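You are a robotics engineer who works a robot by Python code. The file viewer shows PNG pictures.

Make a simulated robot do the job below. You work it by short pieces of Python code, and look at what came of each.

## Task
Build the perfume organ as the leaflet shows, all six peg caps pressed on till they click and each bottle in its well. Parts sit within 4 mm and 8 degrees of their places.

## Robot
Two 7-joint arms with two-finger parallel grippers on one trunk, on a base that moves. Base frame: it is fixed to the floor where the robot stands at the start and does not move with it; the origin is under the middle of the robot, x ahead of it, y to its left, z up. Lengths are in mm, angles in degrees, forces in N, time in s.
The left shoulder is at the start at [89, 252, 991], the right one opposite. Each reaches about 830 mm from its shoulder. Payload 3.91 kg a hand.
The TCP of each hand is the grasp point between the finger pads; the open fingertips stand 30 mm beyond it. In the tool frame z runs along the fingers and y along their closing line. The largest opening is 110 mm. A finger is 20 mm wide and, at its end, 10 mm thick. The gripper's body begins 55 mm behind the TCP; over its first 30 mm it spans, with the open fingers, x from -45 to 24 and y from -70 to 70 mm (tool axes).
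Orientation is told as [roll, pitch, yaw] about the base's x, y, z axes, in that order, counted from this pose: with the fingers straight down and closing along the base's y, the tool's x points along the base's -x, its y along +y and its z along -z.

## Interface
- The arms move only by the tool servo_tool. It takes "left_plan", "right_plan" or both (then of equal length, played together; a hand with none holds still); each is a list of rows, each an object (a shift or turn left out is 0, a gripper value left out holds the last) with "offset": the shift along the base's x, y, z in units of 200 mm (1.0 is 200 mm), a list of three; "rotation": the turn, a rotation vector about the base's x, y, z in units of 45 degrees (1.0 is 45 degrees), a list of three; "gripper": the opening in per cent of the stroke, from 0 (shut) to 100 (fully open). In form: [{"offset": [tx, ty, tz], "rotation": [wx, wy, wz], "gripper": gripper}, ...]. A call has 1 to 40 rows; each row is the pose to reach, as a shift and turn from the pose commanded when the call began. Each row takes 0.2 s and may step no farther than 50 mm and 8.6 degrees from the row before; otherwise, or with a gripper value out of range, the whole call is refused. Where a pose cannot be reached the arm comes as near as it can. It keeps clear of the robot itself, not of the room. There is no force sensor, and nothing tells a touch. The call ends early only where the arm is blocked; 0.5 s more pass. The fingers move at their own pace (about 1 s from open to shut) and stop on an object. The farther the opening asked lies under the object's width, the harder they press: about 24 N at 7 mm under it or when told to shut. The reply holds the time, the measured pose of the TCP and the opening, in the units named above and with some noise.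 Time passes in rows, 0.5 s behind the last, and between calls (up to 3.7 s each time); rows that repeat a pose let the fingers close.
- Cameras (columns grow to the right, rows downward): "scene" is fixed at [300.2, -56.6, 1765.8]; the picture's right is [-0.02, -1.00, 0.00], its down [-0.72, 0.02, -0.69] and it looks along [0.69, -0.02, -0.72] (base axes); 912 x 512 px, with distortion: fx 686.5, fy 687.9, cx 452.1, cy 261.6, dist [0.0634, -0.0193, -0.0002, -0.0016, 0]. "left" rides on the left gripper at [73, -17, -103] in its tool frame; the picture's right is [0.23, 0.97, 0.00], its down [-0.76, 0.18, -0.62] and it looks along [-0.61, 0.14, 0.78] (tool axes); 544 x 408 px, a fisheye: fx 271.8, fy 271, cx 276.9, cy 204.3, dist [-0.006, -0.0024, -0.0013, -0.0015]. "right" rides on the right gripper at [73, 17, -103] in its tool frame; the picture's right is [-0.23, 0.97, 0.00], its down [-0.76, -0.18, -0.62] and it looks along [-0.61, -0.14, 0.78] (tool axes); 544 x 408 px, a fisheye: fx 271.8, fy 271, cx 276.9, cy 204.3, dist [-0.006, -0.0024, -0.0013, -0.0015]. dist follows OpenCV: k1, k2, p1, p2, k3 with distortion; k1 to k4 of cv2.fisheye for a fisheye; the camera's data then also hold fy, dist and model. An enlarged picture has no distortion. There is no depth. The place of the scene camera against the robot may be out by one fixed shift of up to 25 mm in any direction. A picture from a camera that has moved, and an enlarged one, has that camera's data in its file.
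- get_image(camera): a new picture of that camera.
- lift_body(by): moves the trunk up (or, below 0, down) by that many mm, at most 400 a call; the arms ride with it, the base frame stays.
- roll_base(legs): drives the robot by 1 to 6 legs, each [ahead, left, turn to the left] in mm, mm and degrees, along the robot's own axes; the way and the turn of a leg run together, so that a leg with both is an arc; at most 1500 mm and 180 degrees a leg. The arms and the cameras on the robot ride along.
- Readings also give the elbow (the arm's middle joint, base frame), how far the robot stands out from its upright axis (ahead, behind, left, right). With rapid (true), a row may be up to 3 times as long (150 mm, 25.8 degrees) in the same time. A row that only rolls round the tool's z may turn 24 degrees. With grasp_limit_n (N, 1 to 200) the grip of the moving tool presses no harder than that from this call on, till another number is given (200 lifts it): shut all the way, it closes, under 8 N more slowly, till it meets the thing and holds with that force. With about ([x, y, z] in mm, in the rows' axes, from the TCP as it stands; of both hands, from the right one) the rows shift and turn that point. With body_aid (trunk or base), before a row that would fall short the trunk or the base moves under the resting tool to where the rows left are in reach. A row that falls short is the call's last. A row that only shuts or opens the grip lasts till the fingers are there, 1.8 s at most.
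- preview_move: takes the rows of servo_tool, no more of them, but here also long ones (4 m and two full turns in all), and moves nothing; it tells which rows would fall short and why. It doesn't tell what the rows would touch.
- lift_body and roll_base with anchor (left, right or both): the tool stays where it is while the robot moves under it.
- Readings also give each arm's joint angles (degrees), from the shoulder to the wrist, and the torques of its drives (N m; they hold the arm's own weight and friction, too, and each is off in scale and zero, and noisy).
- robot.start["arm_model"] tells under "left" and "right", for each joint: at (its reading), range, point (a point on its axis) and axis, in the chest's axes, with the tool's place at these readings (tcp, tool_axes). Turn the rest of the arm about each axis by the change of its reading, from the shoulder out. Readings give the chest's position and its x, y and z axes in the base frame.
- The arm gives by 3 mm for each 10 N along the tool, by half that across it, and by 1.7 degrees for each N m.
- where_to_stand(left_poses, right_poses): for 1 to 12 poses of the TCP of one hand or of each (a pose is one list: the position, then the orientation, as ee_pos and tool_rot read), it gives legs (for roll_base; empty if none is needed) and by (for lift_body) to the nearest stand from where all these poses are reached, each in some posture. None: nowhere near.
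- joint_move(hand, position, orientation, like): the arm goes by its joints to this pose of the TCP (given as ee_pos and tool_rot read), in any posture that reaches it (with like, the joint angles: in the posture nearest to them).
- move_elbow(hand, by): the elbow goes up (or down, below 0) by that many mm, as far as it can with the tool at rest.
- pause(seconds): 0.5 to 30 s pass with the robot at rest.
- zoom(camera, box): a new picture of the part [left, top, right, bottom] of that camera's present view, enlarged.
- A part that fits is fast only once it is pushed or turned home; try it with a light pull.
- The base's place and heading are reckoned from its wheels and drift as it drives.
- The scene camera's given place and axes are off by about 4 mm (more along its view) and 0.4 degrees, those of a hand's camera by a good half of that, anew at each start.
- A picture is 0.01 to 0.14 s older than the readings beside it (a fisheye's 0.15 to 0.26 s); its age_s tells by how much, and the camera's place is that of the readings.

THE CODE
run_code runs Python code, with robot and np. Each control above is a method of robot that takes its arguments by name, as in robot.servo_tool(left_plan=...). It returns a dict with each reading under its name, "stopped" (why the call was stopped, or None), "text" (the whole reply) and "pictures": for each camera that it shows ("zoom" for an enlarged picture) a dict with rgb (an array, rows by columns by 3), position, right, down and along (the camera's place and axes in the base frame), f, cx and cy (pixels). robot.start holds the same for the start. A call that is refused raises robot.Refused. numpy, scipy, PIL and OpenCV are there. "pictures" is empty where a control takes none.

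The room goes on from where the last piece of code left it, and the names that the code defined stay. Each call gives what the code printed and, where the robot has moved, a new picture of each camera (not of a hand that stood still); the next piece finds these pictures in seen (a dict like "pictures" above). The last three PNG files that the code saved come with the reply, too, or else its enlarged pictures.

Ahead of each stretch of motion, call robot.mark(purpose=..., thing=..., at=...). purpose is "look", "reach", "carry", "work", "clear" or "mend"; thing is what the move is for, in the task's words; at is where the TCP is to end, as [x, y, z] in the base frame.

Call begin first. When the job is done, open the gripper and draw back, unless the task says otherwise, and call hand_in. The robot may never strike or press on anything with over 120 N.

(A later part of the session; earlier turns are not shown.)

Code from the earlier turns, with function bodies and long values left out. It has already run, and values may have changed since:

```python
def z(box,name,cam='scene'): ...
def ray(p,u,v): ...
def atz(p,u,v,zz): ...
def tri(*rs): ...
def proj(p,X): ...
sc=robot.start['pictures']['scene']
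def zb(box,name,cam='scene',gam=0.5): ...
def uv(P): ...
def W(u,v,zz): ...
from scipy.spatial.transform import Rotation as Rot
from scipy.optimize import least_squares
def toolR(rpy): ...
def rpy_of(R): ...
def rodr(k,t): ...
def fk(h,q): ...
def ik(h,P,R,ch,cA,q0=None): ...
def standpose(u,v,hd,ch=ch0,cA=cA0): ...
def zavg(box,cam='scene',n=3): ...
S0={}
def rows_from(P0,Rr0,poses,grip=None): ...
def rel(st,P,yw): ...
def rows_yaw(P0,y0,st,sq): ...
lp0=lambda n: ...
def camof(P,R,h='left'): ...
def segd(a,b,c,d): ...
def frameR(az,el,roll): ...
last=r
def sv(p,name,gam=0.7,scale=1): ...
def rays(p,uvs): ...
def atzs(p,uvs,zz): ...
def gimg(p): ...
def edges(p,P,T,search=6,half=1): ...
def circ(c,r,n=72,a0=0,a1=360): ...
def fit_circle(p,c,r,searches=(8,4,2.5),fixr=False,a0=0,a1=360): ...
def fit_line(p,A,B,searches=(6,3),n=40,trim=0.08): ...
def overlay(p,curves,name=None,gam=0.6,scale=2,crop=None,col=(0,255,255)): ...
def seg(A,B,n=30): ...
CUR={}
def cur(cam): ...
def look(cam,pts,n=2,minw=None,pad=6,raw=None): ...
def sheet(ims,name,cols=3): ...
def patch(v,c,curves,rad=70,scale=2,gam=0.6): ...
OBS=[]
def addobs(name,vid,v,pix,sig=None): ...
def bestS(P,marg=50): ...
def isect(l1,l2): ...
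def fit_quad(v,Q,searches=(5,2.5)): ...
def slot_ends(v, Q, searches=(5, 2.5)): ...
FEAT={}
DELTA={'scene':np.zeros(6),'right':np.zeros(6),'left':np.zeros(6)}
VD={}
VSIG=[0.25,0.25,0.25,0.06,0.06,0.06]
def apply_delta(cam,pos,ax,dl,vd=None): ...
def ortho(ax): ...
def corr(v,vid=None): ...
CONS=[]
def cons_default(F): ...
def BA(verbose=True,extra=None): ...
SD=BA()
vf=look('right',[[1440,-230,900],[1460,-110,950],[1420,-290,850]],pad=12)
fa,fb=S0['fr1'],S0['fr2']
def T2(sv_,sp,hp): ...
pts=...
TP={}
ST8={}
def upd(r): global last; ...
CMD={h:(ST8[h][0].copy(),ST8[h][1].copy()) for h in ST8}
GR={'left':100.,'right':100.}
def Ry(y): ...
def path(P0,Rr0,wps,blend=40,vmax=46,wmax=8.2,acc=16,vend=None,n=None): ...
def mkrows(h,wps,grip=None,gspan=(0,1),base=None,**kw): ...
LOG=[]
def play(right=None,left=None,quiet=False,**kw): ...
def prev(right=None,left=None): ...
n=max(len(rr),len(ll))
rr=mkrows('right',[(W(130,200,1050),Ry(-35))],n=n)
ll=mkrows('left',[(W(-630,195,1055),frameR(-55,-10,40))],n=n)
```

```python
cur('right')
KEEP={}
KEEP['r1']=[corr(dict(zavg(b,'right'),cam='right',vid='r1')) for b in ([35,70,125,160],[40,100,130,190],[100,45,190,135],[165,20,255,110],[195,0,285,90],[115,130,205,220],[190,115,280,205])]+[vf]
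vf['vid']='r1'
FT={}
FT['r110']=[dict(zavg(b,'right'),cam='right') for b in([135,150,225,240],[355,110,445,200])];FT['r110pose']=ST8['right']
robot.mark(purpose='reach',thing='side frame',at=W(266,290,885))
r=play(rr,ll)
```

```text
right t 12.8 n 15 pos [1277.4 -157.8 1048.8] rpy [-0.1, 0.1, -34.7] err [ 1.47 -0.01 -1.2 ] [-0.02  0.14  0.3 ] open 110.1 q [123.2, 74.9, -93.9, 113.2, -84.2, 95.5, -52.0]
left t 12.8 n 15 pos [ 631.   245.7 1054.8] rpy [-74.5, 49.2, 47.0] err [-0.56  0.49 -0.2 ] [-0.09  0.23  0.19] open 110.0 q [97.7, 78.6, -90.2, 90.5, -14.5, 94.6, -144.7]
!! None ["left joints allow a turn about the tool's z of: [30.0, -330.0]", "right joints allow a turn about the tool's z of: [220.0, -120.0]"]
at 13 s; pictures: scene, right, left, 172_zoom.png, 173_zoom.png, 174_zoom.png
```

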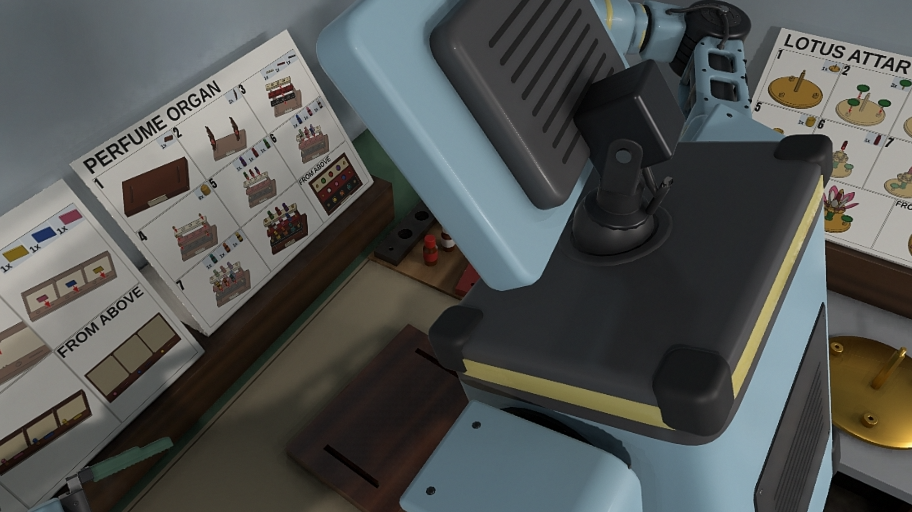

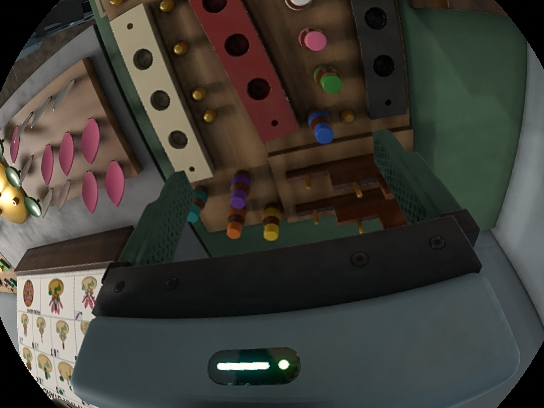

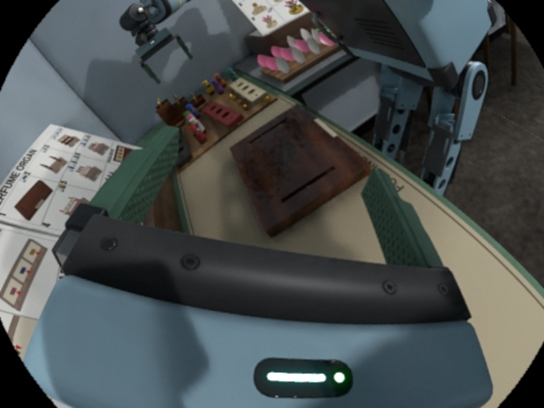

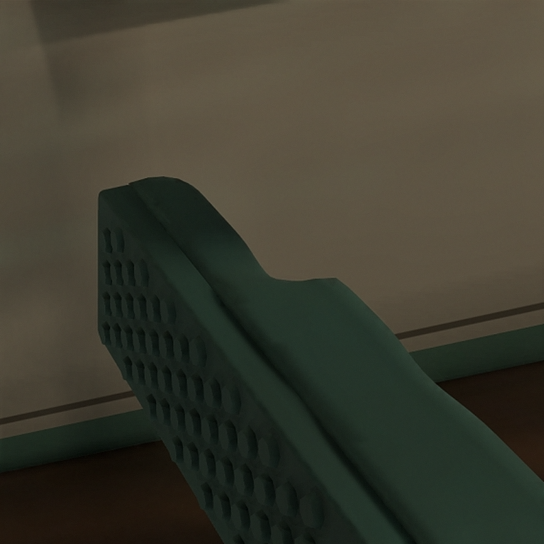

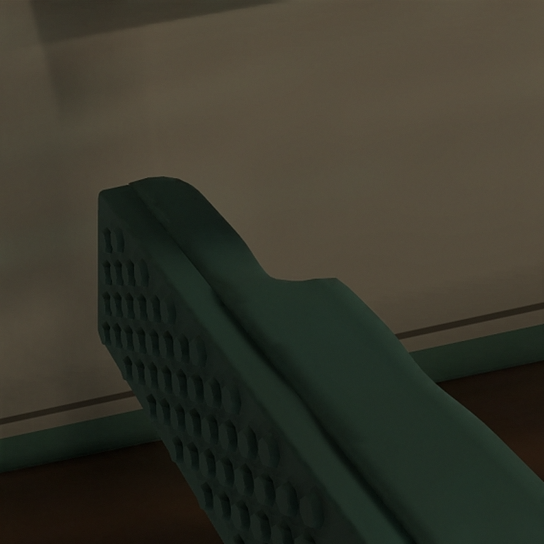

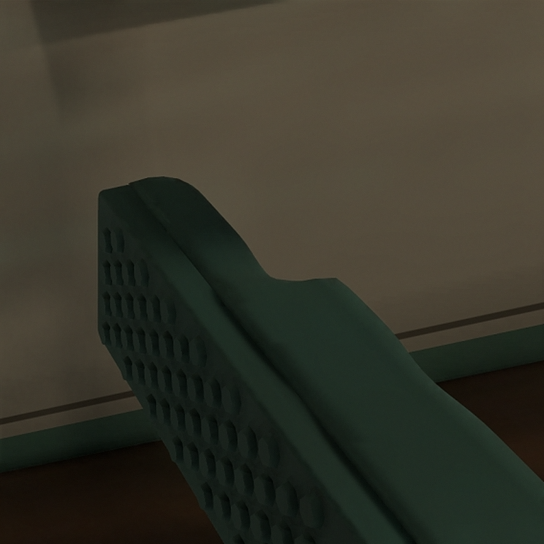

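```python
VID={'right':'r1','left':'l1','scene':'s0'};VN={'right':1,'left':0,'scene':0}
def newview(cam):
    VN[cam]+=1;VID[cam]=cam[0]+str(VN[cam]);p=cur(cam);p['cam']=cam;p['vid']=VID[cam] if cam!='scene' else None;corr(p);return VID[cam]
def lk(cam,pts,**kw):
    corr(CUR[cam]);v=look(cam,pts,**kw);v['vid']=VID[cam] if cam!='scene' else None;return corr(v)
def infield(cam,P,m=4):
    p=CUR[cam];q=proj(p,[P])[0];H,Wd=p['rgb'].shape[:2]
    return m<q[0]<Wd-m and m<q[1]<H-m and np.hypot(q[0]-p['cx'],q[1]-p['cy'])<290 if cam!='scene' else (m<q[0]<Wd-m and m<q[1]<H-m)
def obs_holes(cam,shelves=('black','red','cream'),show=True,wide=14):
    pat=[]
    for k in shelves:
        for i in range(5):
            n=f'{k}{i}';c=FEAT[n];r0=4.3 if i in(0,4) else 14.3
            if not infield(cam,c,12) or (cam!='scene' and proj(CUR[cam],[c])[0][1]>250): continue
            v=lk(cam,circ(c,r0+3,8)[0]);res=fit_circle(v,c,r0,searches=(wide,8,4,2.5))
            good=res is not None and abs(res[1]-r0)<0.25 and res[2]<0.09 and res[3]>75
            if res is not None: print(n,'ok' if good else 'BAD',res[0]-c,round(res[1],2),round(res[2],3),res[3])
            if good: addobs(n,VID[cam],v,proj(v,[res[0]])[0])
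def slotquad(k):
    r_,f_=FEAT[k+'_r'],FEAT[k+'_f'];a_=(r_-f_)/np.linalg.norm(r_-f_);w=np.array([a_[1],-a_[0],0])*4.72
    return np.array([r_-w,r_+w,f_+w,f_-w])
def obs_slots(cam,ks=('slotL','slotR'),wide=12):
    pat=[]
    for k in ks:
        Q=slotquad(k);v=lk(cam,Q,pad=8)
        try:
            P,info=slot_ends(v,Q,(wide,5,2.5))
        except Exception as e: print(k,'fail');pat.append(overlay(v,[seg(Q[i-1],Q[i]) for i in range(4)],scale=1));continue
        dims=[round(float(np.linalg.norm(P[i]-P[i-1])),2) for i in range(4)];print(k,(P[0]+P[1])/2-FEAT[k+'_r'],(P[2]+P[3])/2-FEAT[k+'_f'],info,dims)
        if abs(dims[1]-9.45)<0.5 and abs(dims[3]-9.45)<0.5:
            addobs(k+'_r',VID[cam],v,proj(v,[(P[0]+P[1])/2])[0]);addobs(k+'_f',VID[cam],v,proj(v,[(P[2]+P[3])/2])[0])
        pat.append(overlay(v,[seg(P[i-1],P[i],60 if i%2==0 else 6) for i in range(4)],scale=1))
    return pat
newview('right');newview('left')
obs_holes('right')
pat=obs_slots('left')
sheet(pat,'sheet',2)
CONS[:]=[lambda F,D:(np.linalg.norm(F['red0']-F['red4'])-220)/1.0]
SD=BA()
for k in('red','cream','black'):print(k,np.linalg.norm(FEAT[k+'0']-FEAT[k+'4']))
for k in('red0','slotL_f','slotR_r'):print(k,FEAT[k],SD[k])
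```

```text
black2 BAD [-6.9  -2.97  0.  ] 13.11 0.171 67
black3 BAD [-6.08 -3.04  0.  ] 12.85 0.165 61
black4 BAD [ 2.48 -1.48  0.  ] 5.76 0.094 21
red2 BAD [1.   0.62 0.  ] 18.52 0.172 26
red3 BAD [-5.29 -3.34  0.  ] 12.85 0.179 36
red4 BAD [0.7  0.61 0.  ] 5.93 0.062 19
cream1 BAD [ 0.41 -1.24  0.  ] 17.24 0.251 27
cream2 BAD [-0.57 -0.25  0.  ] 17.03 0.201 29
cream3 BAD [-1.94  1.98  0.  ] 15.98 0.171 26
slotL fail
slotR [-3.1   2.43  0.  ] [ 1.99  2.37 -0.  ] [(0.04, 14), (0.95, 42), (0.25, 13), (0.92, 39)] [97.94, 13.14, 107.67, 4.83]
cost 5.5 n 152 81
scene [-21.62  28.45  -3.28   0.09   0.01  -1.12] +- [4.06 4.08 3.49 0.06 0.06 0.26]
right [-0.09  0.03 -0.05  0.17 -0.   -0.03] +- [2.   1.99 1.99 0.1  0.17 0.2 ]
left [-0. -0. -0.  0. -0. -0.] +- [2.   2.   2.   0.25 0.25 0.25]
r1 [ 0.   -0.    0.   -0.01  0.01  0.  ] max ('slotL_r', np.float64(0.16)) med 0.03
s0 None max ('cream4', np.float64(0.14)) med 0.04
red 219.976682484475
cream 219.9815373289972
black 220.05086734758547
red0 [1119.03 -100.67  824.09] [2.08 2.12 2.65]
slotL_f [739.31  58.4  821.96] [2.63 2.62 2.64]
slotR_r [977.51   3.94 821.96] [2.17 2.19 2.64]
at 13 s; pictures: sheet.png
```

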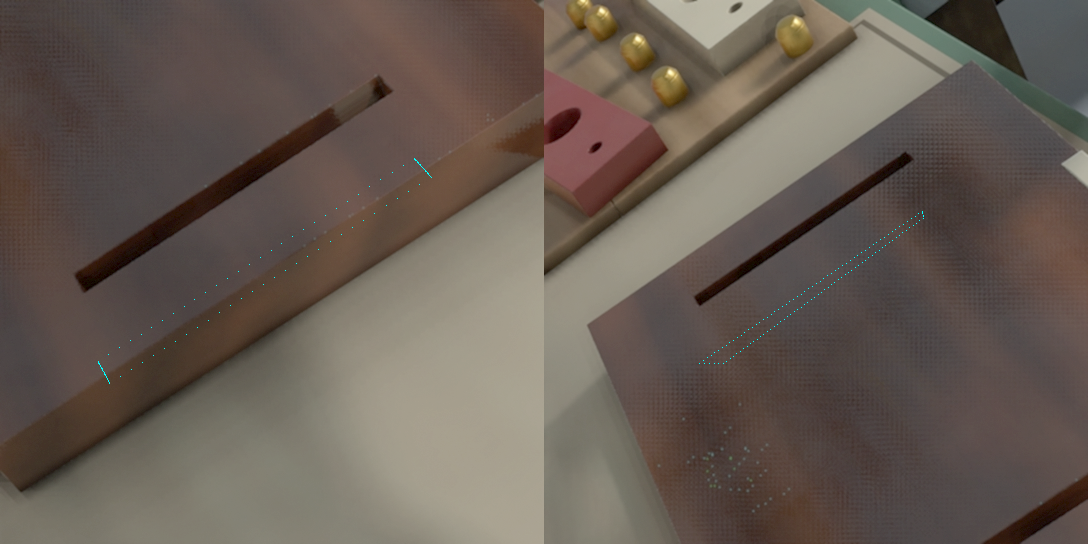

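```python
p=CUR['right']
def rayobs(n,vid):
    o=[o for o in OBS if o[0]==n and o[1]==vid][0];pos,ax=apply_delta(o[2],o[3],ortho(o[4]),DELTA[o[2]]);dd=np.r_[o[5],1]@ax;return pos,dd/np.linalg.norm(dd)
for n,q in dict(cream0=(129.5,26),cream1=(143,59),cream2=(160,100),cream3=(178,139),cream4=(191,169),red2=(236,44),red3=(258,89),red4=(274,125),black2=(375,18)).items():
    print(n,tri(ray(p,*q),rayobs(n,'r1')),FEAT[n])
```

```text
cream0 (array([1088.52, -201.81,  841.9 ]), [1.9, 1.9]) [1090.41 -203.51  824.09]
cream1 (array([1128.13, -227.33,  840.78]), [1.6, 1.6]) [1131.73 -230.33  824.09]
cream2 (array([1176.45, -258.38,  841.84]), [1.4, 1.4]) [1182.67 -263.41  824.09]
cream3 (array([1224.92, -289.59,  841.75]), [1.0, 1.0]) [1233.64 -296.51  824.1 ]
cream4 (array([1263.13, -314.54,  844.15]), [1.6, 1.6]) [1274.9  -323.32  824.1 ]
red2 (array([1209.53, -147.55,  843.99]), [1.4, 1.4]) [1218.71 -147.09  824.09]
red3 (array([1262.64, -172.24,  842.91]), [1.8, 1.8]) [1273.85 -172.72  824.09]
red4 (array([1306.44, -193.1 ,  842.06]), [2.9, 2.9]) [1318.49 -193.43  824.09]
black2 (array([1296.33,  -17.4 ,  842.72]), [1.9, 1.9]) [1309.94   -9.39  824.09]
at 13 s; pictures: none, as the robot has not moved
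```

```python
def addray(n,vid,cam,q,sig):
    p=CUR[cam];o,dd=ray(dict(p,position=p['pos0'],right=p['ax0'][0],down=p['ax0'][1],along=p['ax0'][2]),*q);c=p['ax0']@dd
    OBS[:]=[o for o in OBS if not(o[0]==n and o[1]==vid)];OBS.append((n,vid,cam,p['pos0'],p['ax0'],c[:2]/c[2],sig))
for n,q in dict(cream0=(129.5,26),cream1=(143,59),cream2=(160,100),cream3=(178,139),cream4=(191,169),red2=(236,44),red3=(258,89),red4=(274,125),black2=(375,18)).items(): addray(n,'r2','right',q,3e-3)
CONS[:]=[];SD=BA()
HR={0:4.08,4:4.08,1:13.55,2:13.55,3:13.55}
def obs_holes(cam,shelves=('black','red','cream'),wide=14):
    for k in shelves:
        for i in range(5):
            n=f'{k}{i}';c=FEAT[n];r0=HR[i]
            if not infield(cam,c,8) or (cam!='scene' and proj(CUR[cam],[c])[0][1]>250): continue
            v=lk(cam,circ(c,r0+3,8)[0]);res=fit_circle(v,c,r0,searches=(wide,8,4,2.5))
            good=res is not None and abs(res[1]-r0)<0.25 and res[2]<0.09 and res[3]>70
            if res is not None: print(n,'ok' if good else 'BAD',res[0]-c,round(res[1],2),round(res[2],3),res[3])
            if good: addobs(n,VID[cam],v,proj(v,[res[0]])[0])
def slotquad(k):
    r_,f_=FEAT[k+'_r'],FEAT[k+'_f'];a_=(r_-f_)/np.linalg.norm(r_-f_);w=np.array([a_[1],-a_[0],0])*4.47
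    return np.array([r_-w,r_+w,f_+w,f_-w])
def obs_slots(cam,ks=('slotL','slotR'),wide=12):
    pat=[]
    for k in ks:
        Q=slotquad(k);v=lk(cam,Q,pad=8)
        try:
            P,info=slot_ends(v,Q,(wide,5,2.5))
        except Exception as e: print(k,'fail');pat.append(overlay(v,[seg(Q[i-1],Q[i]) for i in range(4)],scale=1));continue
        dims=[round(float(np.linalg.norm(P[i]-P[i-1])),2) for i in range(4)];print(k,(P[0]+P[1])/2-FEAT[k+'_r'],(P[2]+P[3])/2-FEAT[k+'_f'],info,dims)
        if abs(dims[1]-8.95)<0.5 and abs(dims[3]-8.95)<0.5:
            addobs(k+'_r',VID[cam],v,proj(v,[(P[0]+P[1])/2])[0]);addobs(k+'_f',VID[cam],v,proj(v,[(P[2]+P[3])/2])[0])
        pat.append(overlay(v,[seg(P[i-1],P[i],60 if i%2==0 else 6) for i in range(4)],scale=1))
    return pat
obs_holes('right')
OBS[:]=[o for o in OBS if o[6]<1e-3]
SD=BA()
pat=obs_slots('left');sheet(pat,'sheet',2)
for k in('red','cream','black'):print(k,np.linalg.norm(FEAT[k+'0']-FEAT[k+'4']))
for k in('red0','slotL_f','slotR_r'):print(k,FEAT[k],SD[k])
```

```text
cost 12.5 n 184 87
scene [  4.29  25.   -24.07   0.07   0.02  -1.2 ] +- [10.29  4.3   7.06  0.06  0.06  0.25]
right [ 0.96 -1.62 -1.81  0.21 -0.05  0.03] +- [1.6  1.52 1.75 0.1  0.16 0.19]
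left [-0. -0.  0. -0. -0.  0.] +- [2.   2.   2.   0.25 0.25 0.25]
r1 [-0.01 -0.03  0.01 -0.01  0.   -0.  ] max ('slotL_r', np.float64(0.15)) med 0.03
s0 None max ('cream4', np.float64(0.14)) med 0.04
r2 [ 0.01  0.02 -0.    0.01  0.   -0.  ] max ('red4', np.float64(2.67)) med 0.61
black2 ok [0.61 0.76 0.  ] 13.78 0.051 90
black3 ok [0.83 0.72 0.  ] 13.77 0.076 90
black4 ok [1.01 0.77 0.  ] 4.12 0.059 90
red2 BAD [ 0.46 -0.    0.  ] 13.96 0.057 84
red3 BAD [0.66 0.05 0.  ] 13.93 0.057 85
red4 ok [0.88 0.07 0.  ] 4.27 0.037 90
cream0 ok [ 0.28 -0.2   0.  ] 4.33 0.041 90
cream1 BAD [ 0.43 -0.2   0.  ] 13.99 0.046 90
cream2 BAD [ 0.53 -0.17  0.  ] 13.98 0.041 90
cream3 BAD [ 0.82 -0.18  0.  ] 13.99 0.051 90
cream4 ok [ 1.08 -0.22  0.  ] 4.32 0.044 90
cost 9.7 n 175 87
scene [ 16.4   21.66 -31.69   0.07   0.01  -1.15] +- [7.16 3.9  5.1  0.05 0.05 0.24]
right [-1.12 -1.2  -1.58  0.2  -0.07  0.02] +- [1.19 1.42 1.68 0.06 0.16 0.19]
left [0. 0. 0. 0. 0. 0.] +- [2.   2.   2.   0.25 0.25 0.25]
r1 [ 0.01 -0.02  0.14  0.   -0.    0.05] max ('slotL_r', np.float64(0.15)) med 0.04
s0 None max ('red1', np.float64(0.12)) med 0.05
r2 [-0.01  0.02 -0.14  0.01  0.01 -0.05] max ('red4', np.float64(0.06)) med 0.02
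slotL [-3.84 -0.3   0.  ] [-1.71  1.72  0.01] [(0.02, 14), (0.11, 60), (0.66, 9), (0.07, 60)] [95.17, 8.63, 99.46, 9.69]
slotR [-3.92 -1.05  0.  ] [-3.95 -2.58 -0.  ] [(0.01, 14), (0.06, 60), (0.08, 14), (0.06, 60)] [101.65, 0.0, 101.65, 0.0]
red 208.82347662708744
cream 208.89590025044316
black 208.8388345603479
red0 [1114.32 -104.47  843.41] [0.64 1.03 3.51]
slotL_f [753.99  46.71 841.31] [3.46 2.79 3.58]
slotR_r [980.06  -5.11 841.31] [1.66 1.95 3.58]
at 13 s; pictures: sheet.png
```

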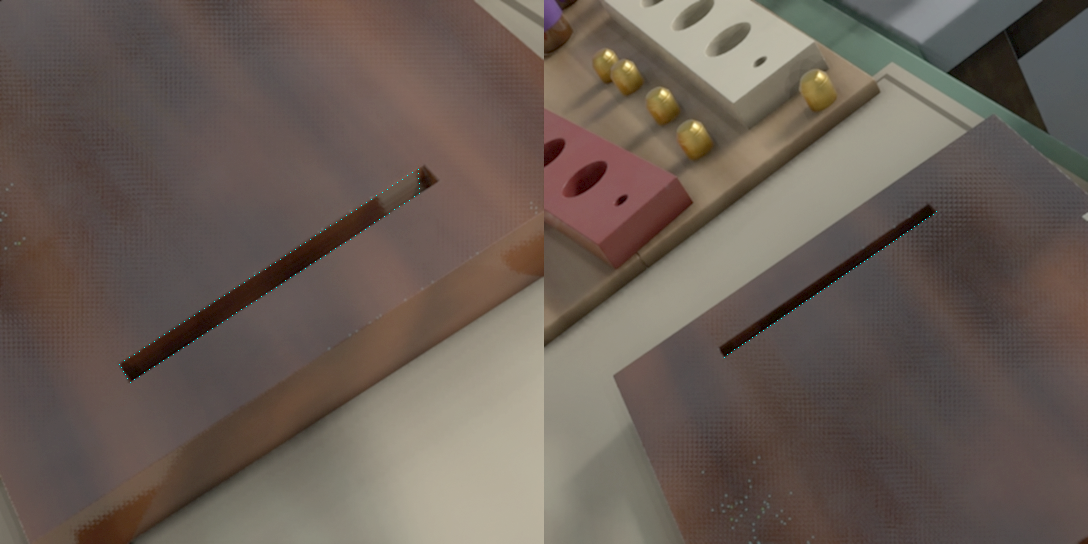

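```python
print(last['text'])
pat=[]
for k,q in (('slotL',[(130,381),(121,366),(424,166),(438,181)]),('slotR',[(181,357),(175,348),(385,204),(392,211)])):
    v=lk('left',slotquad(k),pad=8);Q=atzs(v,q,FEAT[k+'_r'][2]);P,info=slot_ends(v,Q,(3,2))
    print(k,(P[0]+P[1])/2-FEAT[k+'_r'],(P[2]+P[3])/2-FEAT[k+'_f'],info,[round(float(np.linalg.norm(P[i]-P[i-1])),2) for i in range(4)])
    addobs(k+'_r','l1',v,proj(v,[(P[0]+P[1])/2])[0]);addobs(k+'_f','l1',v,proj(v,[(P[2]+P[3])/2])[0])
    pat.append(overlay(v,[seg(P[i-1],P[i],60 if i%2==0 else 6) for i in range(4)],scale=1))
obs_holes('right',wide=6)
obs_holes('left',shelves=('red','cream'),wide=8)
sheet(pat,'sheet',2)
SD=BA()
for k in('red','cream','black'):print(k,np.linalg.norm(FEAT[k+'0']-FEAT[k+'4']))
for k in('red0','slotL_f','slotR_r'):print(k,FEAT[k],SD[k])
```

```text
t: 12.8
left_ee_pos: [631.0, 245.7, 1054.8]
left_tool_rot: [-74.5, 49.2, 47.0]
left_opening: 110.0
left_joint angles: [97.7, 78.6, -90.2, 90.5, -14.5, 94.6, -144.7]
left_joint torques: [8.4, 4.3, 6.26, -0.3, 1.04, 0.45, -0.1]
left_elbow: [323.0, 175.7, 1161.9]
right_ee_pos: [1277.4, -157.8, 1048.8]
right_tool_rot: [-0.1, 0.1, -34.7]
right_opening: 110.1
right_joint angles: [123.2, 74.9, -93.9, 113.2, -84.2, 95.5, -52.0]
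right_joint torques: [11.7, -2.66, 7.14, 0.88, -0.22, 0.22, -0.06]
right_elbow: [1263.2, -468.6, 1207.4]
left joints allow a turn about the tool's z of: [30.0, -330.0]
right joints allow a turn about the tool's z of: [220.0, -120.0]
trunk travel left (down, up): [-441.0, 73.0]
robot x, y, heading: [713.4, -272.0, 54.5]
stands out: [493.0, 280.0, 632.0, 634.0]
chest position: [727.2, -246.3, 1191.6]
chest axes: [[0.5375, 0.759, -0.3675], [-0.8161, 0.5779, 0.0], [0.2124, 0.2999, 0.93]]
slotL [-3.85 -0.33  0.  ] [-4.25 -1.47  0.01] [(0.06, 14), (0.1, 60), (0.02, 14), (0.07, 60)] [101.16, 8.66, 101.57, 8.64]
slotR [-0.5  -3.69  0.  ] [-0.51 -5.15 -0.  ] [(0.03, 14), (0.05, 60), (0.03, 14), (0.06, 60)] [101.62, 8.6, 101.51, 8.64]
black2 ok [-0.03  0.05  0.  ] 13.55 0.055 87
black3 ok [ 0.15 -0.02  0.  ] 13.55 0.077 90
black4 ok [ 0.05 -0.02  0.  ] 4.05 0.056 90
red2 ok [-0.12 -0.15  0.  ] 13.73 0.059 85
red3 ok [-0.04 -0.12  0.  ] 13.7 0.051 86
red4 ok [ 0.07 -0.07  0.  ] 4.2 0.037 90
cream0 ok [-0.01 -0.01  0.  ] 4.26 0.041 90
cream1 ok [-0.01  0.01  0.  ] 13.75 0.045 90
cream2 ok [0.03 0.02 0.  ] 13.76 0.041 90
cream3 ok [-0.06  0.05  0.  ] 13.74 0.056 90
cream4 ok [0.   0.04 0.  ] 4.25 0.034 90
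red1 BAD [ 4.03 -6.94  0.  ] 13.53 0.176 90
red2 BAD [ 6.07 -8.04  0.  ] 13.44 0.172 90
red3 BAD [ 7.15 -8.75  0.  ] 13.37 0.202 90
red4 BAD [2.44 2.48 0.  ] 12.18 0.386 29
cream1 BAD [  4.86 -10.31   0.  ] 13.61 0.205 90
cream2 BAD [  6.52 -11.71   0.  ] 13.46 0.196 90
cream4 BAD [-2.58  2.57  0.  ] 18.51 1.011 40
cost 15.4 n 208 93
scene [  8.45  22.7  -26.67   0.08  -0.02  -1.12] +- [2.25 2.01 2.31 0.04 0.05 0.12]
right [ 0.19 -1.42 -2.26  0.18 -0.07 -0.02] +- [0.52 1.04 1.26 0.06 0.09 0.1 ]
left [-0.57  0.11  0.85 -0.49 -0.02  0.14] +- [1.61 1.73 1.74 0.1  0.11 0.13]
r1 [-0.01 -0.02  0.28  0.02  0.    0.05] max ('slotL_r', np.float64(0.19)) med 0.05
s0 None max ('cream4', np.float64(0.13)) med 0.06
l1 [ 0.01  0.   -0.01  0.02  0.01  0.01] max ('slotR_r', np.float64(0.18)) med 0.12
r2 [-0.    0.02 -0.26  0.    0.03 -0.05] max ('red2', np.float64(0.06)) med 0.02
red 210.7480684656884
cream 210.76558188532934
black 210.72832673775915
red0 [1113.77 -103.52  840.96] [0.42 0.46 1.74]
slotL_f [750.2   48.77 838.69] [1.14 1.09 1.75]
slotR_r [978.27  -3.39 838.7 ] [0.67 0.71 1.75]
at 13 s; pictures: sheet.png
```

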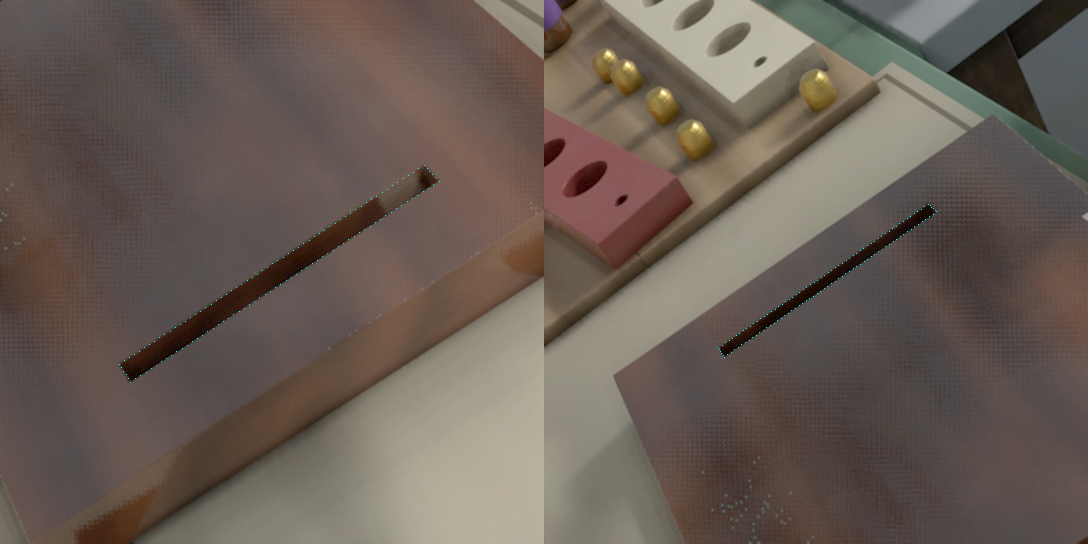

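```python
VSIG=[0.4,0.4,0.4,0.08,0.08,0.08]
SD=BA(False)
def recorr():
    for v in S0.values(): corr(v)
    for L in KEEP.values():
        for v in L: corr(v)
recorr()
KEEP['r2']=[corr(dict(zavg(b,'right'),cam='right',vid='r2')) for b in ([280,145,400,245],[275,150,365,240],[185,160,290,250],[280,0,370,90],[285,60,375,150],[140,0,230,90],[150,60,240,150])]
vg=KEEP['r2'][0];sv(vg,'a',0.6,1.6)
```

```text
at 13 s; pictures: a.png
```

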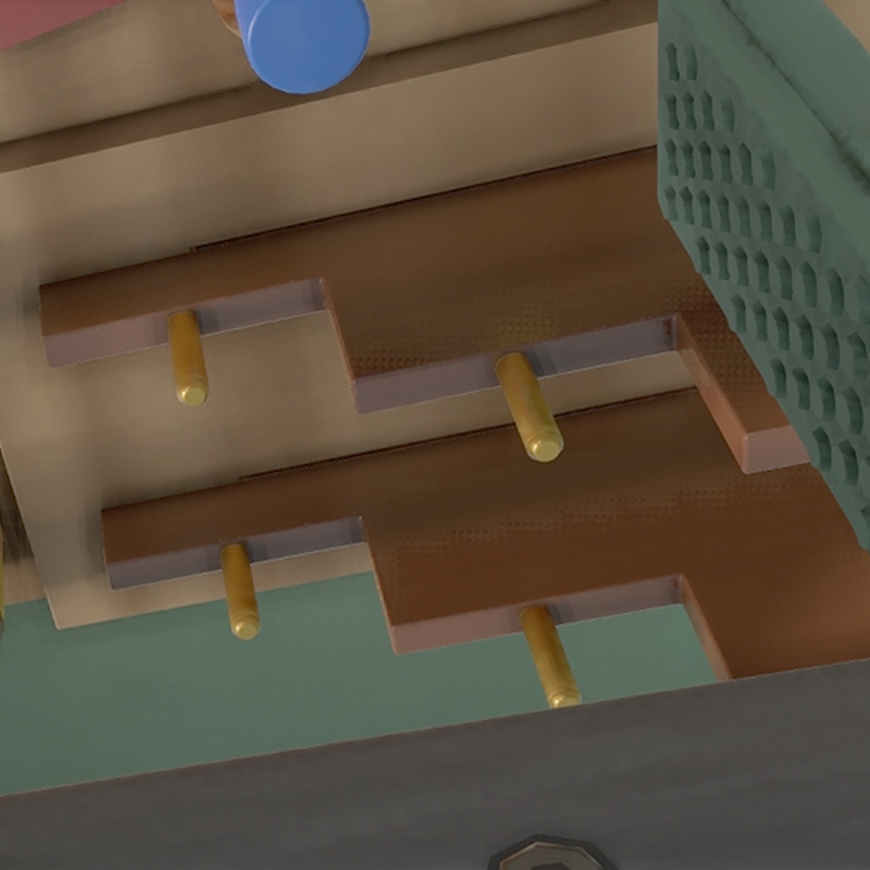

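```python
def fpose(c):  # c: x,y,z,yaw(deg of the a axis)
    a_=np.radians(c[3]);return np.array(c[:3]),np.array([[np.cos(a_),np.sin(a_),0],[np.sin(a_),-np.cos(a_),0],[0,0,1]])
def fpt(c,L): o,A=fpose(c);return o+np.array(L)@A
# corners: (a in steps, side, level)
def floc(g,a_,s,lev):
    sd,h1,dh,t=g[:4];return [a_*sd,s*t/2,0 if lev==0 else h1+(lev-1)*dh]
g_=1.6;f_=1.5
ob=[(0,fb,(601,335),(-1.5,-1,0)),(0,fb,(603,290),(-1.5,-1,1)),(0,fb,(458,236),(-.5,-1,1)),(0,fb,(462,153),(-.5,-1,2)),(0,fb,(317,101),(.5,-1,2)),(0,fa,(321,223),(.5,-1,3)),(0,fa,(179,176),(1.5,-1,3)),(0,fa,(190,165),(1.5,1,3)),(0,fa,(178,386),(1.5,-1,0)),(0,fa,(333,213),(.5,1,3)),(0,fa,(473,351),(-.5,1,2)),
(1,fb,(679,237),(-1.5,-1,0)),(1,fb,(683,193),(-1.5,-1,1)),(1,fb,(538,142),(-.5,-1,1)),(1,fa,(545,267),(-.5,-1,2)),(1,fa,(402,219),(.5,-1,2)),(1,fa,(407,133),(.5,-1,3)),(1,fa,(267,87),(1.5,-1,3)),(1,fa,(278,77),(1.5,1,3)),(1,fa,(417,123),(.5,1,3))]
ob+=[(i,vf,(q[0]/f_,q[1]/f_),L) for i,q,L in[(0,(541,66),(-1.5,-1,0)),(0,(503,93),(-1.5,-1,1)),(0,(627,244),(-.5,-1,1)),(0,(564,312),(-.5,-1,2)),(0,(681,439),(.5,-1,2)),(0,(622,516),(.5,-1,3)),(1,(381,111),(-1.5,-1,0)),(1,(340,142),(-1.5,-1,1)),(1,(471,284),(-.5,-1,1)),(1,(402,349),(-.5,-1,2)),(1,(528,472),(.5,-1,2)),(1,(462,550),(.5,-1,3)),(1,(582,653),(1.5,-1,3))]]
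ob+=[(i,vg,(q[0]/g_,q[1]/g_),L) for i,q,L in[(0,(39,286),(-1.5,-1,0)),(0,(43,337),(-1.5,-1,1)),(0,(48,367),(-1.5,1,1)),(0,(322,278),(-.5,-1,1)),(0,(354,381),(-.5,-1,2)),(0,(359,414),(-.5,1,2)),(0,(676,315),(.5,-1,2)),(0,(746,435),(.5,-1,3)),(0,(745,474),(.5,1,3)),(1,(102,510),(-1.5,-1,0)),(1,(108,565),(-1.5,-1,1)),(1,(112,589),(-1.5,1,1)),(1,(361,516),(-.5,-1,1)),(1,(393,628),(-.5,-1,2)),(1,(396,655),(-.5,1,2)),(1,(683,574),(.5,-1,2))]]
def fr(x):
    return np.concatenate([(proj(v,[fpt(x[4*i:4*i+4],floc(x[8:],*L))])[0]-q)*np.linalg.norm(v['position']-x[:3])/v['f'] for i,v,q,L in ob])
so=least_squares(fr,W(250,270,838)+[57]+W(310,270,838)+[57]+[56,20,34,8]);print(so.x,np.abs(so.fun).max(),so.fun.std())
FRM=[so.x[:4].copy(),so.x[4:8].copy()];FG=so.x[8:].copy()
for nm,i,L in (('N1',0,[(fa,(542,409)),(vf,(509/f_,214/f_)),(vg,(192/g_,395/g_))]),('N2',0,[(fa,(400,271)),(vf,(573/f_,428/f_)),(vg,(545/g_,451/g_))]),('F1',1,[(fa,(622,314)),(vf,(344/f_,258/f_)),(vg,(246/g_,630/g_))])):
    X,e=tri(*[ray(v,*q) for v,q in L]);o,A=fpose(FRM[i]);print(nm,A@(X-o),e)
for i,v,q in((0,vg,(191/g_,247/g_)),(1,vg,(239/g_,478/g_)),(0,fb,(516,306)),(0,fb,(257,211)),(1,fb,(595,210))):
    o,A=fpose(FRM[i]);print('holder slot end',A@(atz(v,*q,o[2])-o))
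print(uv(FRM[0]),uv(FRM[1]))
```

```text
[1412.69 -168.47  837.48   56.37 1463.57 -201.69  836.83   56.57   55.19   19.3    34.99    7.14] 1.2131533999228234 0.3687088655185654
N1 [-55.9    0.04  43.35] [0.4, 0.5, 0.1]
N2 [-0.17  0.47 77.95] [0.4, 0.5, 0.3]
F1 [-55.86  -0.3   43.63] [0.3, 0.4, 0.1]
holder slot end [-51.15  -4.88   0.  ]
holder slot end [-51.62  -4.88   0.  ]
holder slot end [-51.83  -4.71   0.  ]
holder slot end [48.96 -5.65  0.  ]
holder slot end [-51.64  -4.72  -0.  ]
[251.19 264.27] [311.95 263.48]
at 13 s; pictures: none, as the robot has not moved
```

```python
def play(right=None,left=None,quiet=False,**kw):
    a_={}
    if right: a_['right_plan']=right
    if left: a_['left_plan']=left
    r=robot.servo_tool(**a_,**kw);upd(r)
    for h,rows in(('right',right),('left',left)):
        if rows:
            CMD[h]=(CMD[h][0]+np.array(rows[-1].get('offset',[0,0,0]))*200,Rot.from_rotvec(np.array(rows[-1].get('rotation',[0,0,0]))*45,degrees=True).as_matrix()@CMD[h][1])
            for w in rows:
                if 'gripper' in w: GR[h]=w['gripper']
            e=ST8[h][0]-CMD[h][0];er=Rot.from_matrix(ST8[h][1]@CMD[h][1].T).as_rotvec(degrees=True)
            LOG.append((h,CMD[h][0].copy(),e,er))
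            if not quiet: print(h,'t',r['t'],'n',len(rows),'pos',ST8[h][0],'rpy',r[h+'_tool_rot'],'err',e,er,'open',r[h+'_opening'],'q',r[h+'_joint angles'],'chest',r['chest position'])
    ex=[l for l in r['text'].split('\n') if not any(l.startswith(s) for s in('t:','left_','right_','trunk tr','robot x','stands','chest','left joints allow','right joints allow'))]
    if r['stopped'] or ex: print('!!',r['stopped'],ex)
    return r
MOUNT=[]
def mountrec(cam='right'):
    p=CUR[cam];P,R=ST8[cam];MOUNT.append((cam,R.T@(p['pos0']-P),p['ax0']@R))
mountrec('right');mountrec('left');print(MOUNT)
c=FRM[0];yw=c[3]-180
rr=mkrows('right',[([c[0],c[1],1010],Ry(yw)),([c[0],c[1],955],Ry(yw))],grip=34,blend=45)
if prev(rr):
    robot.mark(purpose='reach',thing='side frame',at=[float(c[0]),float(c[1]),890.])
    play(rr)
```

```text
[('right', array([  72.72,   17.1 , -103.  ]), array([[-0.23,  0.97, -0.  ],
       [-0.76, -0.18, -0.62],
       [-0.61, -0.14,  0.78]])), ('left', array([  73.19,  -16.44, -103.34]), array([[ 0.23,  0.97,  0.  ],
       [-0.76,  0.18, -0.62],
       [-0.61,  0.14,  0.78]]))]
every row is in reach
right t 16.2 n 15 pos [1413.7 -168.8  954.3] rpy [0.1, -0.3, -123.6] err [ 1.01 -0.33 -0.7 ] [-0.31  0.08  0.03] open 37.4 q [115.4, 70.7, -101.1, 84.1, -88.0, 82.6, 11.5] chest [728.9, -244.7, 1188.5]
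at 16 s; pictures: scene, right
```

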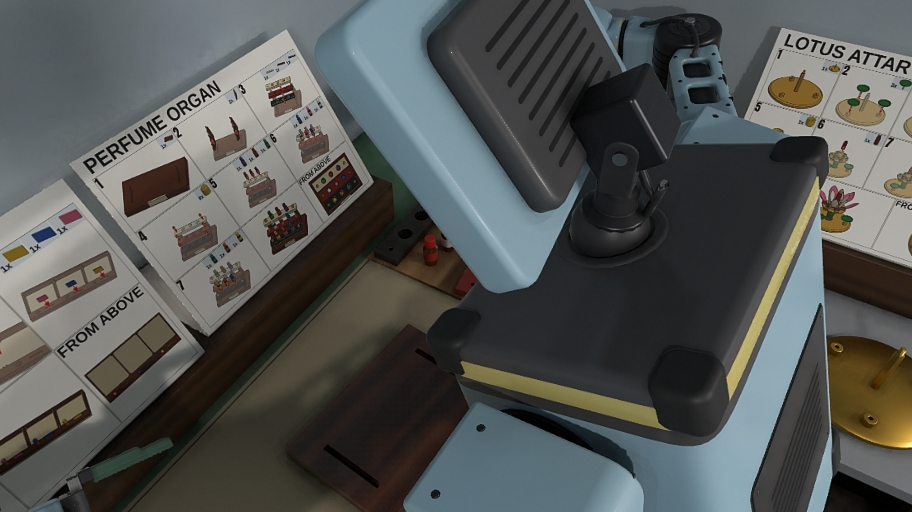

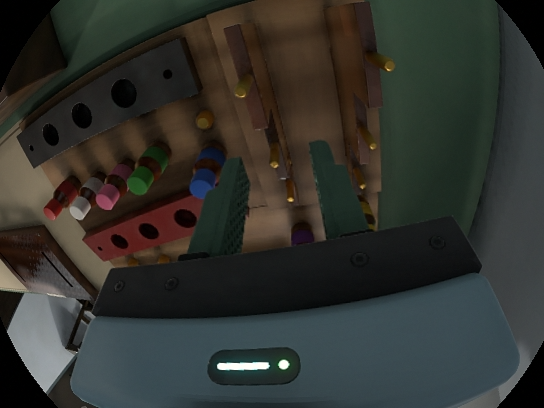

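```python
newview('right');mountrec('right');print(MOUNT[-1][1])
obs_holes('right',shelves=('black','red'),wide=16)
SD=BA();recorr()
for k in('red','cream','black'):print(k,np.linalg.norm(FEAT[k+'0']-FEAT[k+'4']))
for k in('red0','slotL_f','slotR_r'):print(k,FEAT[k],SD[k])
PEGL=24.0;PEGR=2.9
def frame_edges(c,g=None):
    g=FG if g is None else g;E=[]
    prof=[(-1.5,0),(-1.5,1),(-.5,1),(-.5,2),(.5,2),(.5,3),(1.5,3),(1.5,0)]
    for s in(-1,1):
        for i in range(8): E.append((('side',s,i),fpt(c,floc(g,prof[i-1][0],s,prof[i-1][1])),fpt(c,floc(g,prof[i][0],s,prof[i][1]))))
    for i,(a_,l) in enumerate(prof): E.append((('x',0,i),fpt(c,floc(g,a_,-1,l)),fpt(c,floc(g,a_,1,l))))
    return E
def pegtop(c,i,g=None):
    g=FG if g is None else g;return fpt(c,[(i-1)*g[0],0,g[1]+i*g[2]+PEGL])
def frame_curves(c):
    return [seg(A,B,max(3,int(np.linalg.norm(A-B)/2))) for _,A,B in frame_edges(c)]+[circ(pegtop(c,i),1.8,12)[0] for i in range(3)]
KEEP['r3']=[corr(dict(zavg(b,'right'),cam='right',vid='r3')) for b in ([205,15,315,135],[230,115,330,215],[320,0,420,110],[310,100,410,200],[165,90,255,200])]
sheet([overlay(v,frame_curves(FRM[0])+frame_curves(FRM[1]),scale=1.3) for v in KEEP['r3'][:4]],'sheet',2)
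```

```text
[  73.52   17.49 -102.26]
black0 ok [-0.91 -1.39  0.  ] 4.15 0.078 90
black1 ok [-0.97 -1.21  0.  ] 13.76 0.066 90
black2 ok [-1.02 -1.27  0.  ] 13.79 0.062 89
black3 ok [-1.04 -1.28  0.  ] 13.8 0.049 82
black4 ok [-1.   -1.21  0.  ] 4.21 0.052 75
red0 ok [-0.3  -1.27  0.  ] 4.15 0.062 90
red1 BAD [-0.49 -1.31  0.  ] 13.82 0.056 90
red2 BAD [-0.57 -1.27  0.  ] 13.85 0.061 90
red3 BAD [-0.79 -1.26  0.  ] 13.87 0.055 88
red4 BAD [-2.11 -1.26  0.  ] 1.93 0.064 58
cost 16.0 n 232 99
scene [  9.5   22.97 -27.45   0.06  -0.    -1.16] +- [1.88 1.86 2.16 0.04 0.05 0.1 ]
right [-0.09 -1.74 -2.44  0.14 -0.12 -0.  ] +- [0.45 1.04 1.28 0.06 0.09 0.09]
left [-0.8  -0.55  1.44 -0.46 -0.    0.16] +- [1.51 1.54 1.61 0.11 0.11 0.13]
r1 [-0.16  0.1   0.33  0.01  0.07  0.06] max ('slotL_r', np.float64(0.19)) med 0.05
s0 None max ('cream4', np.float64(0.13)) med 0.05
l1 [ 0.06 -0.02 -0.01  0.04  0.01  0.01] max ('slotR_f', np.float64(0.18)) med 0.115
r2 [-0.04 -0.22 -0.39 -0.02  0.04 -0.05] max ('black4', np.float64(0.04)) med 0.03
r3 [ 0.13  0.14  0.08 -0.02  0.03 -0.01] max ('red0', np.float64(0.06)) med 0.03
red 210.3961991687398
cream 210.46113195509193
black 210.36712146621136
red0 [1113.37 -103.98  841.42] [0.39 0.41 1.69]
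slotL_f [750.42  48.33 839.24] [1.05 1.01 1.68]
slotR_r [978.12  -3.93 839.25] [0.65 0.64 1.68]
at 16 s; pictures: sheet.png
```

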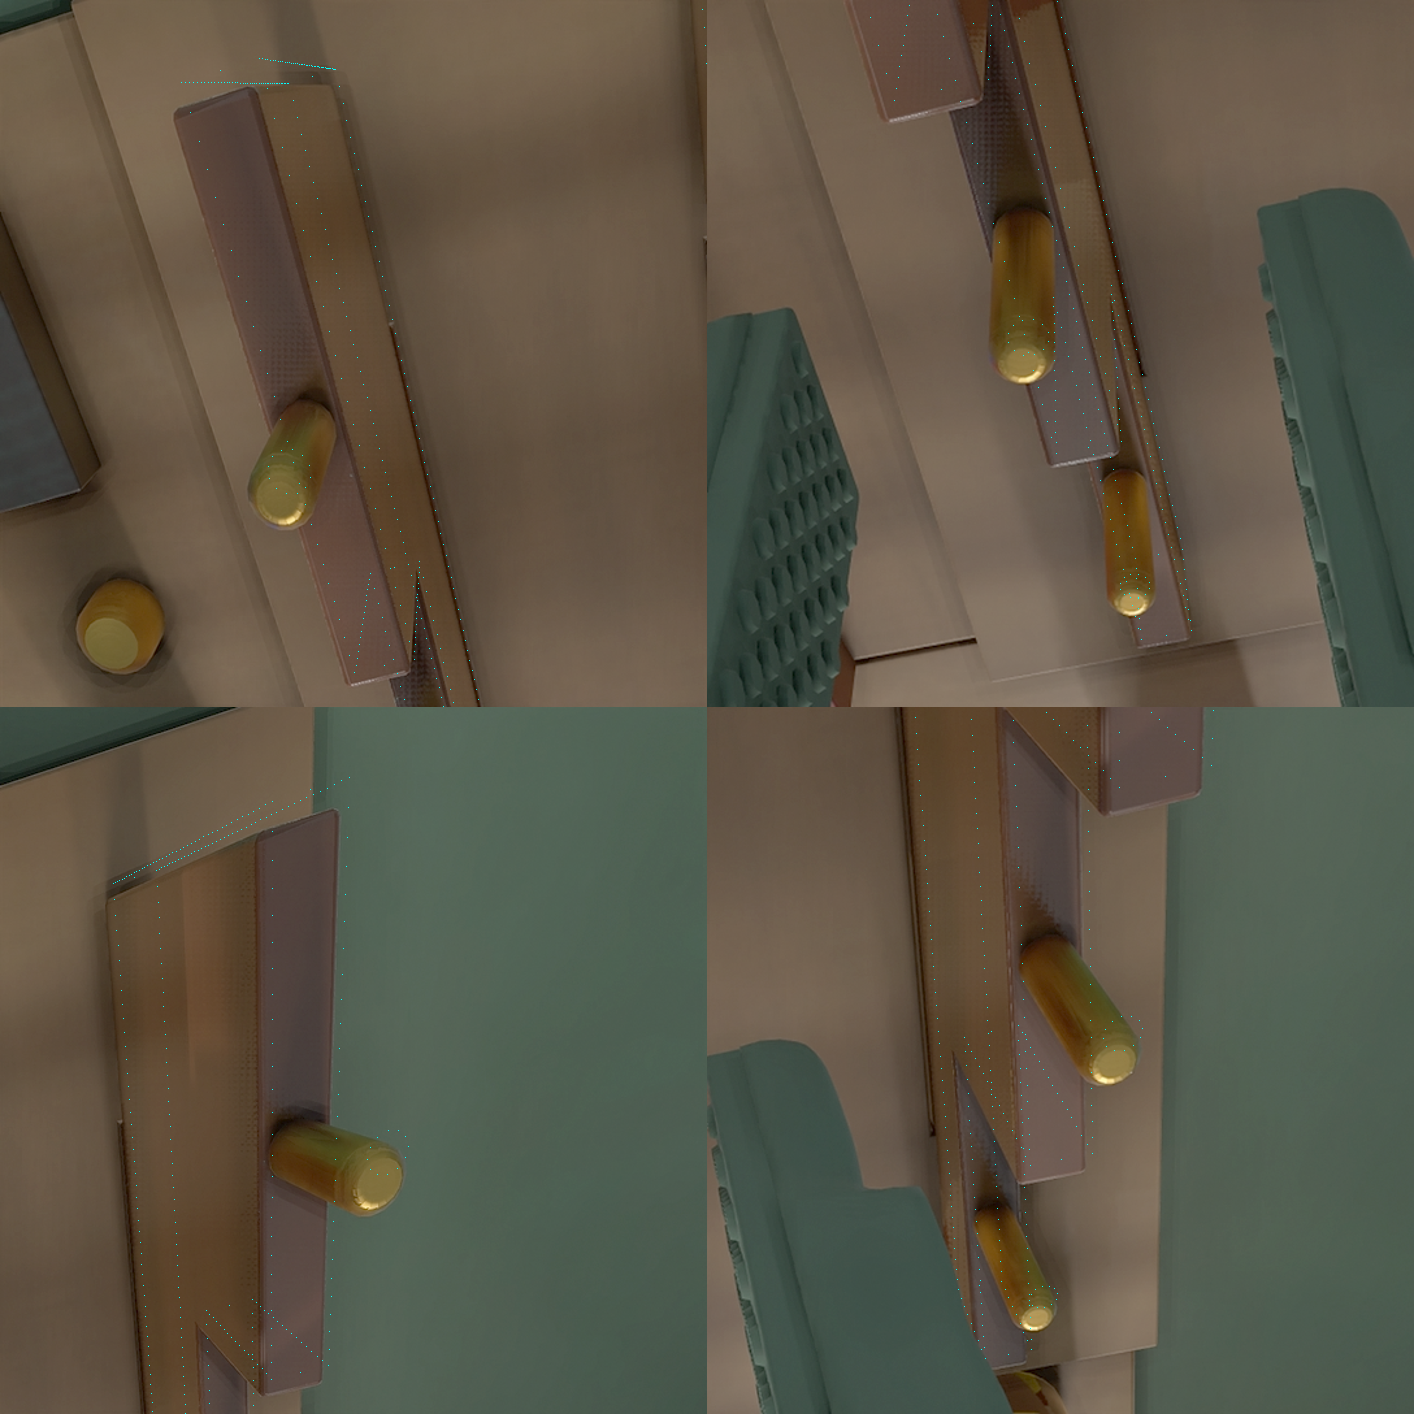

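```python
k3=KEEP['r3'];s_=1.3
def tl(j,x,y,n=707,s=1.3): return ((x-n*(j%2)+0.5)/s-0.5,(y-n*(j//2)+0.5)/s-0.5)
ob3=[(0,k3[0],tl(0,*q),L) for q,L in[((174,113),(1.5,-1,3)),((254,84),(1.5,1,3)),((347,687),(.5,-1,3)),((409,674),(.5,1,3)),((333,84),(1.5,1,0)),((279,500),('p',2,0))]]
ob3+=[(0,k3[1],tl(1,*q),L) for q,L in[((1051,467),(-.5,-1,2)),((1119,456),(-.5,1,2)),((1137,648),(-1.5,-1,1)),((1188,641),(-1.5,1,1)),((1023,360),('p',1,0)),((1132,601),('p',0,0))]]
ob3+=[(1,k3[2],tl(2,*q),L) for q,L in[((256,838),(1.5,-1,3)),((339,808),(1.5,1,3)),((262,1397),(.5,-1,3)),((322,1385),(.5,1,3)),((107,901),(1.5,-1,0)),((377,1184),('p',2,0))]]
ob3+=[(1,k3[3],tl(3,*q),L) for q,L in[((1020,1184),(-.5,-1,2)),((1084,1172),(-.5,1,2)),((1026,1364),(-1.5,1,1)),((1113,1063),('p',1,0)),((1036,1317),('p',0,0))]]
obp=[(0,fa,(542,409),('p',0,0)),(0,vg,(192/g_,395/g_),('p',0,0)),(0,fa,(400,271),('p',1,0)),(0,vg,(545/g_,451/g_),('p',1,0)),(1,fa,(622,314),('p',0,0)),(1,vg,(246/g_,630/g_),('p',0,0)),(0,fa,(256,132),('p',2,0)),(1,fa,(345,43),('p',2,0)),(1,fa,(484,179),('p',1,0))]
# g: peg pitch, h1, dh, t, a_front, a_s1, a_s2, a_rear, peg length
def floc(g,a_,s,lev):
    if a_=='p': return [(s-1)*g[0],0,g[1]+s*g[2]+g[8]]
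    return [g[4+int(a_+1.5)],s*g[3]/2,0 if lev==0 else g[1]+(lev-1)*g[2]]
def pegtop(c,i,g=None): return fpt(c,floc(FG if g is None else g,'p',i,0))
allob=ob+ob3+obp
def fr(x):
    return np.concatenate([(proj(v,[fpt(x[4*i:4*i+4],floc(x[8:],*L))])[0]-q)*np.linalg.norm(v['position']-x[:3])/v['f']*(2.5 if v.get('vid')=='r3' else 1) for i,v,q,L in allob])
so=least_squares(fr,list(FRM[0])+list(FRM[1])+[55.5,19.3,35,7.2,-83,-27.6,27.6,82,24],loss='soft_l1',f_scale=0.4);print(so.x,np.abs(so.fun).max(),so.fun.std())
FRM=[so.x[:4].copy(),so.x[4:8].copy()];FG=so.x[8:].copy()
for i,v,q in((0,k3[0],tl(0,391,322)),(0,k3[1],tl(1,1144,376)),(1,k3[2],tl(2,119,1122)),(1,k3[3],tl(3,931,1136))):
    o,A=fpose(FRM[i]);print('holder slot end',A@(atz(v,*q,o[2])-o))
sheet([overlay(v,frame_curves(FRM[0])+frame_curves(FRM[1]),scale=1.3) for v in KEEP['r3'][:2]],'sheet',2)
```

```text
[1411.14 -169.25  838.5    56.53 1461.32 -202.39  838.47   56.61   55.01   19.16   35.03    7.49  -82.22  -27.06   27.91   82.54   24.38] 2.5236423900479155 0.4577939427913925
holder slot end [51.29  4.4   0.  ]
holder slot end [-50.35   4.54   0.  ]
holder slot end [50.97 -4.48  0.  ]
holder slot end [-50.29  -4.65   0.  ]
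at 16 s; pictures: sheet.png
```

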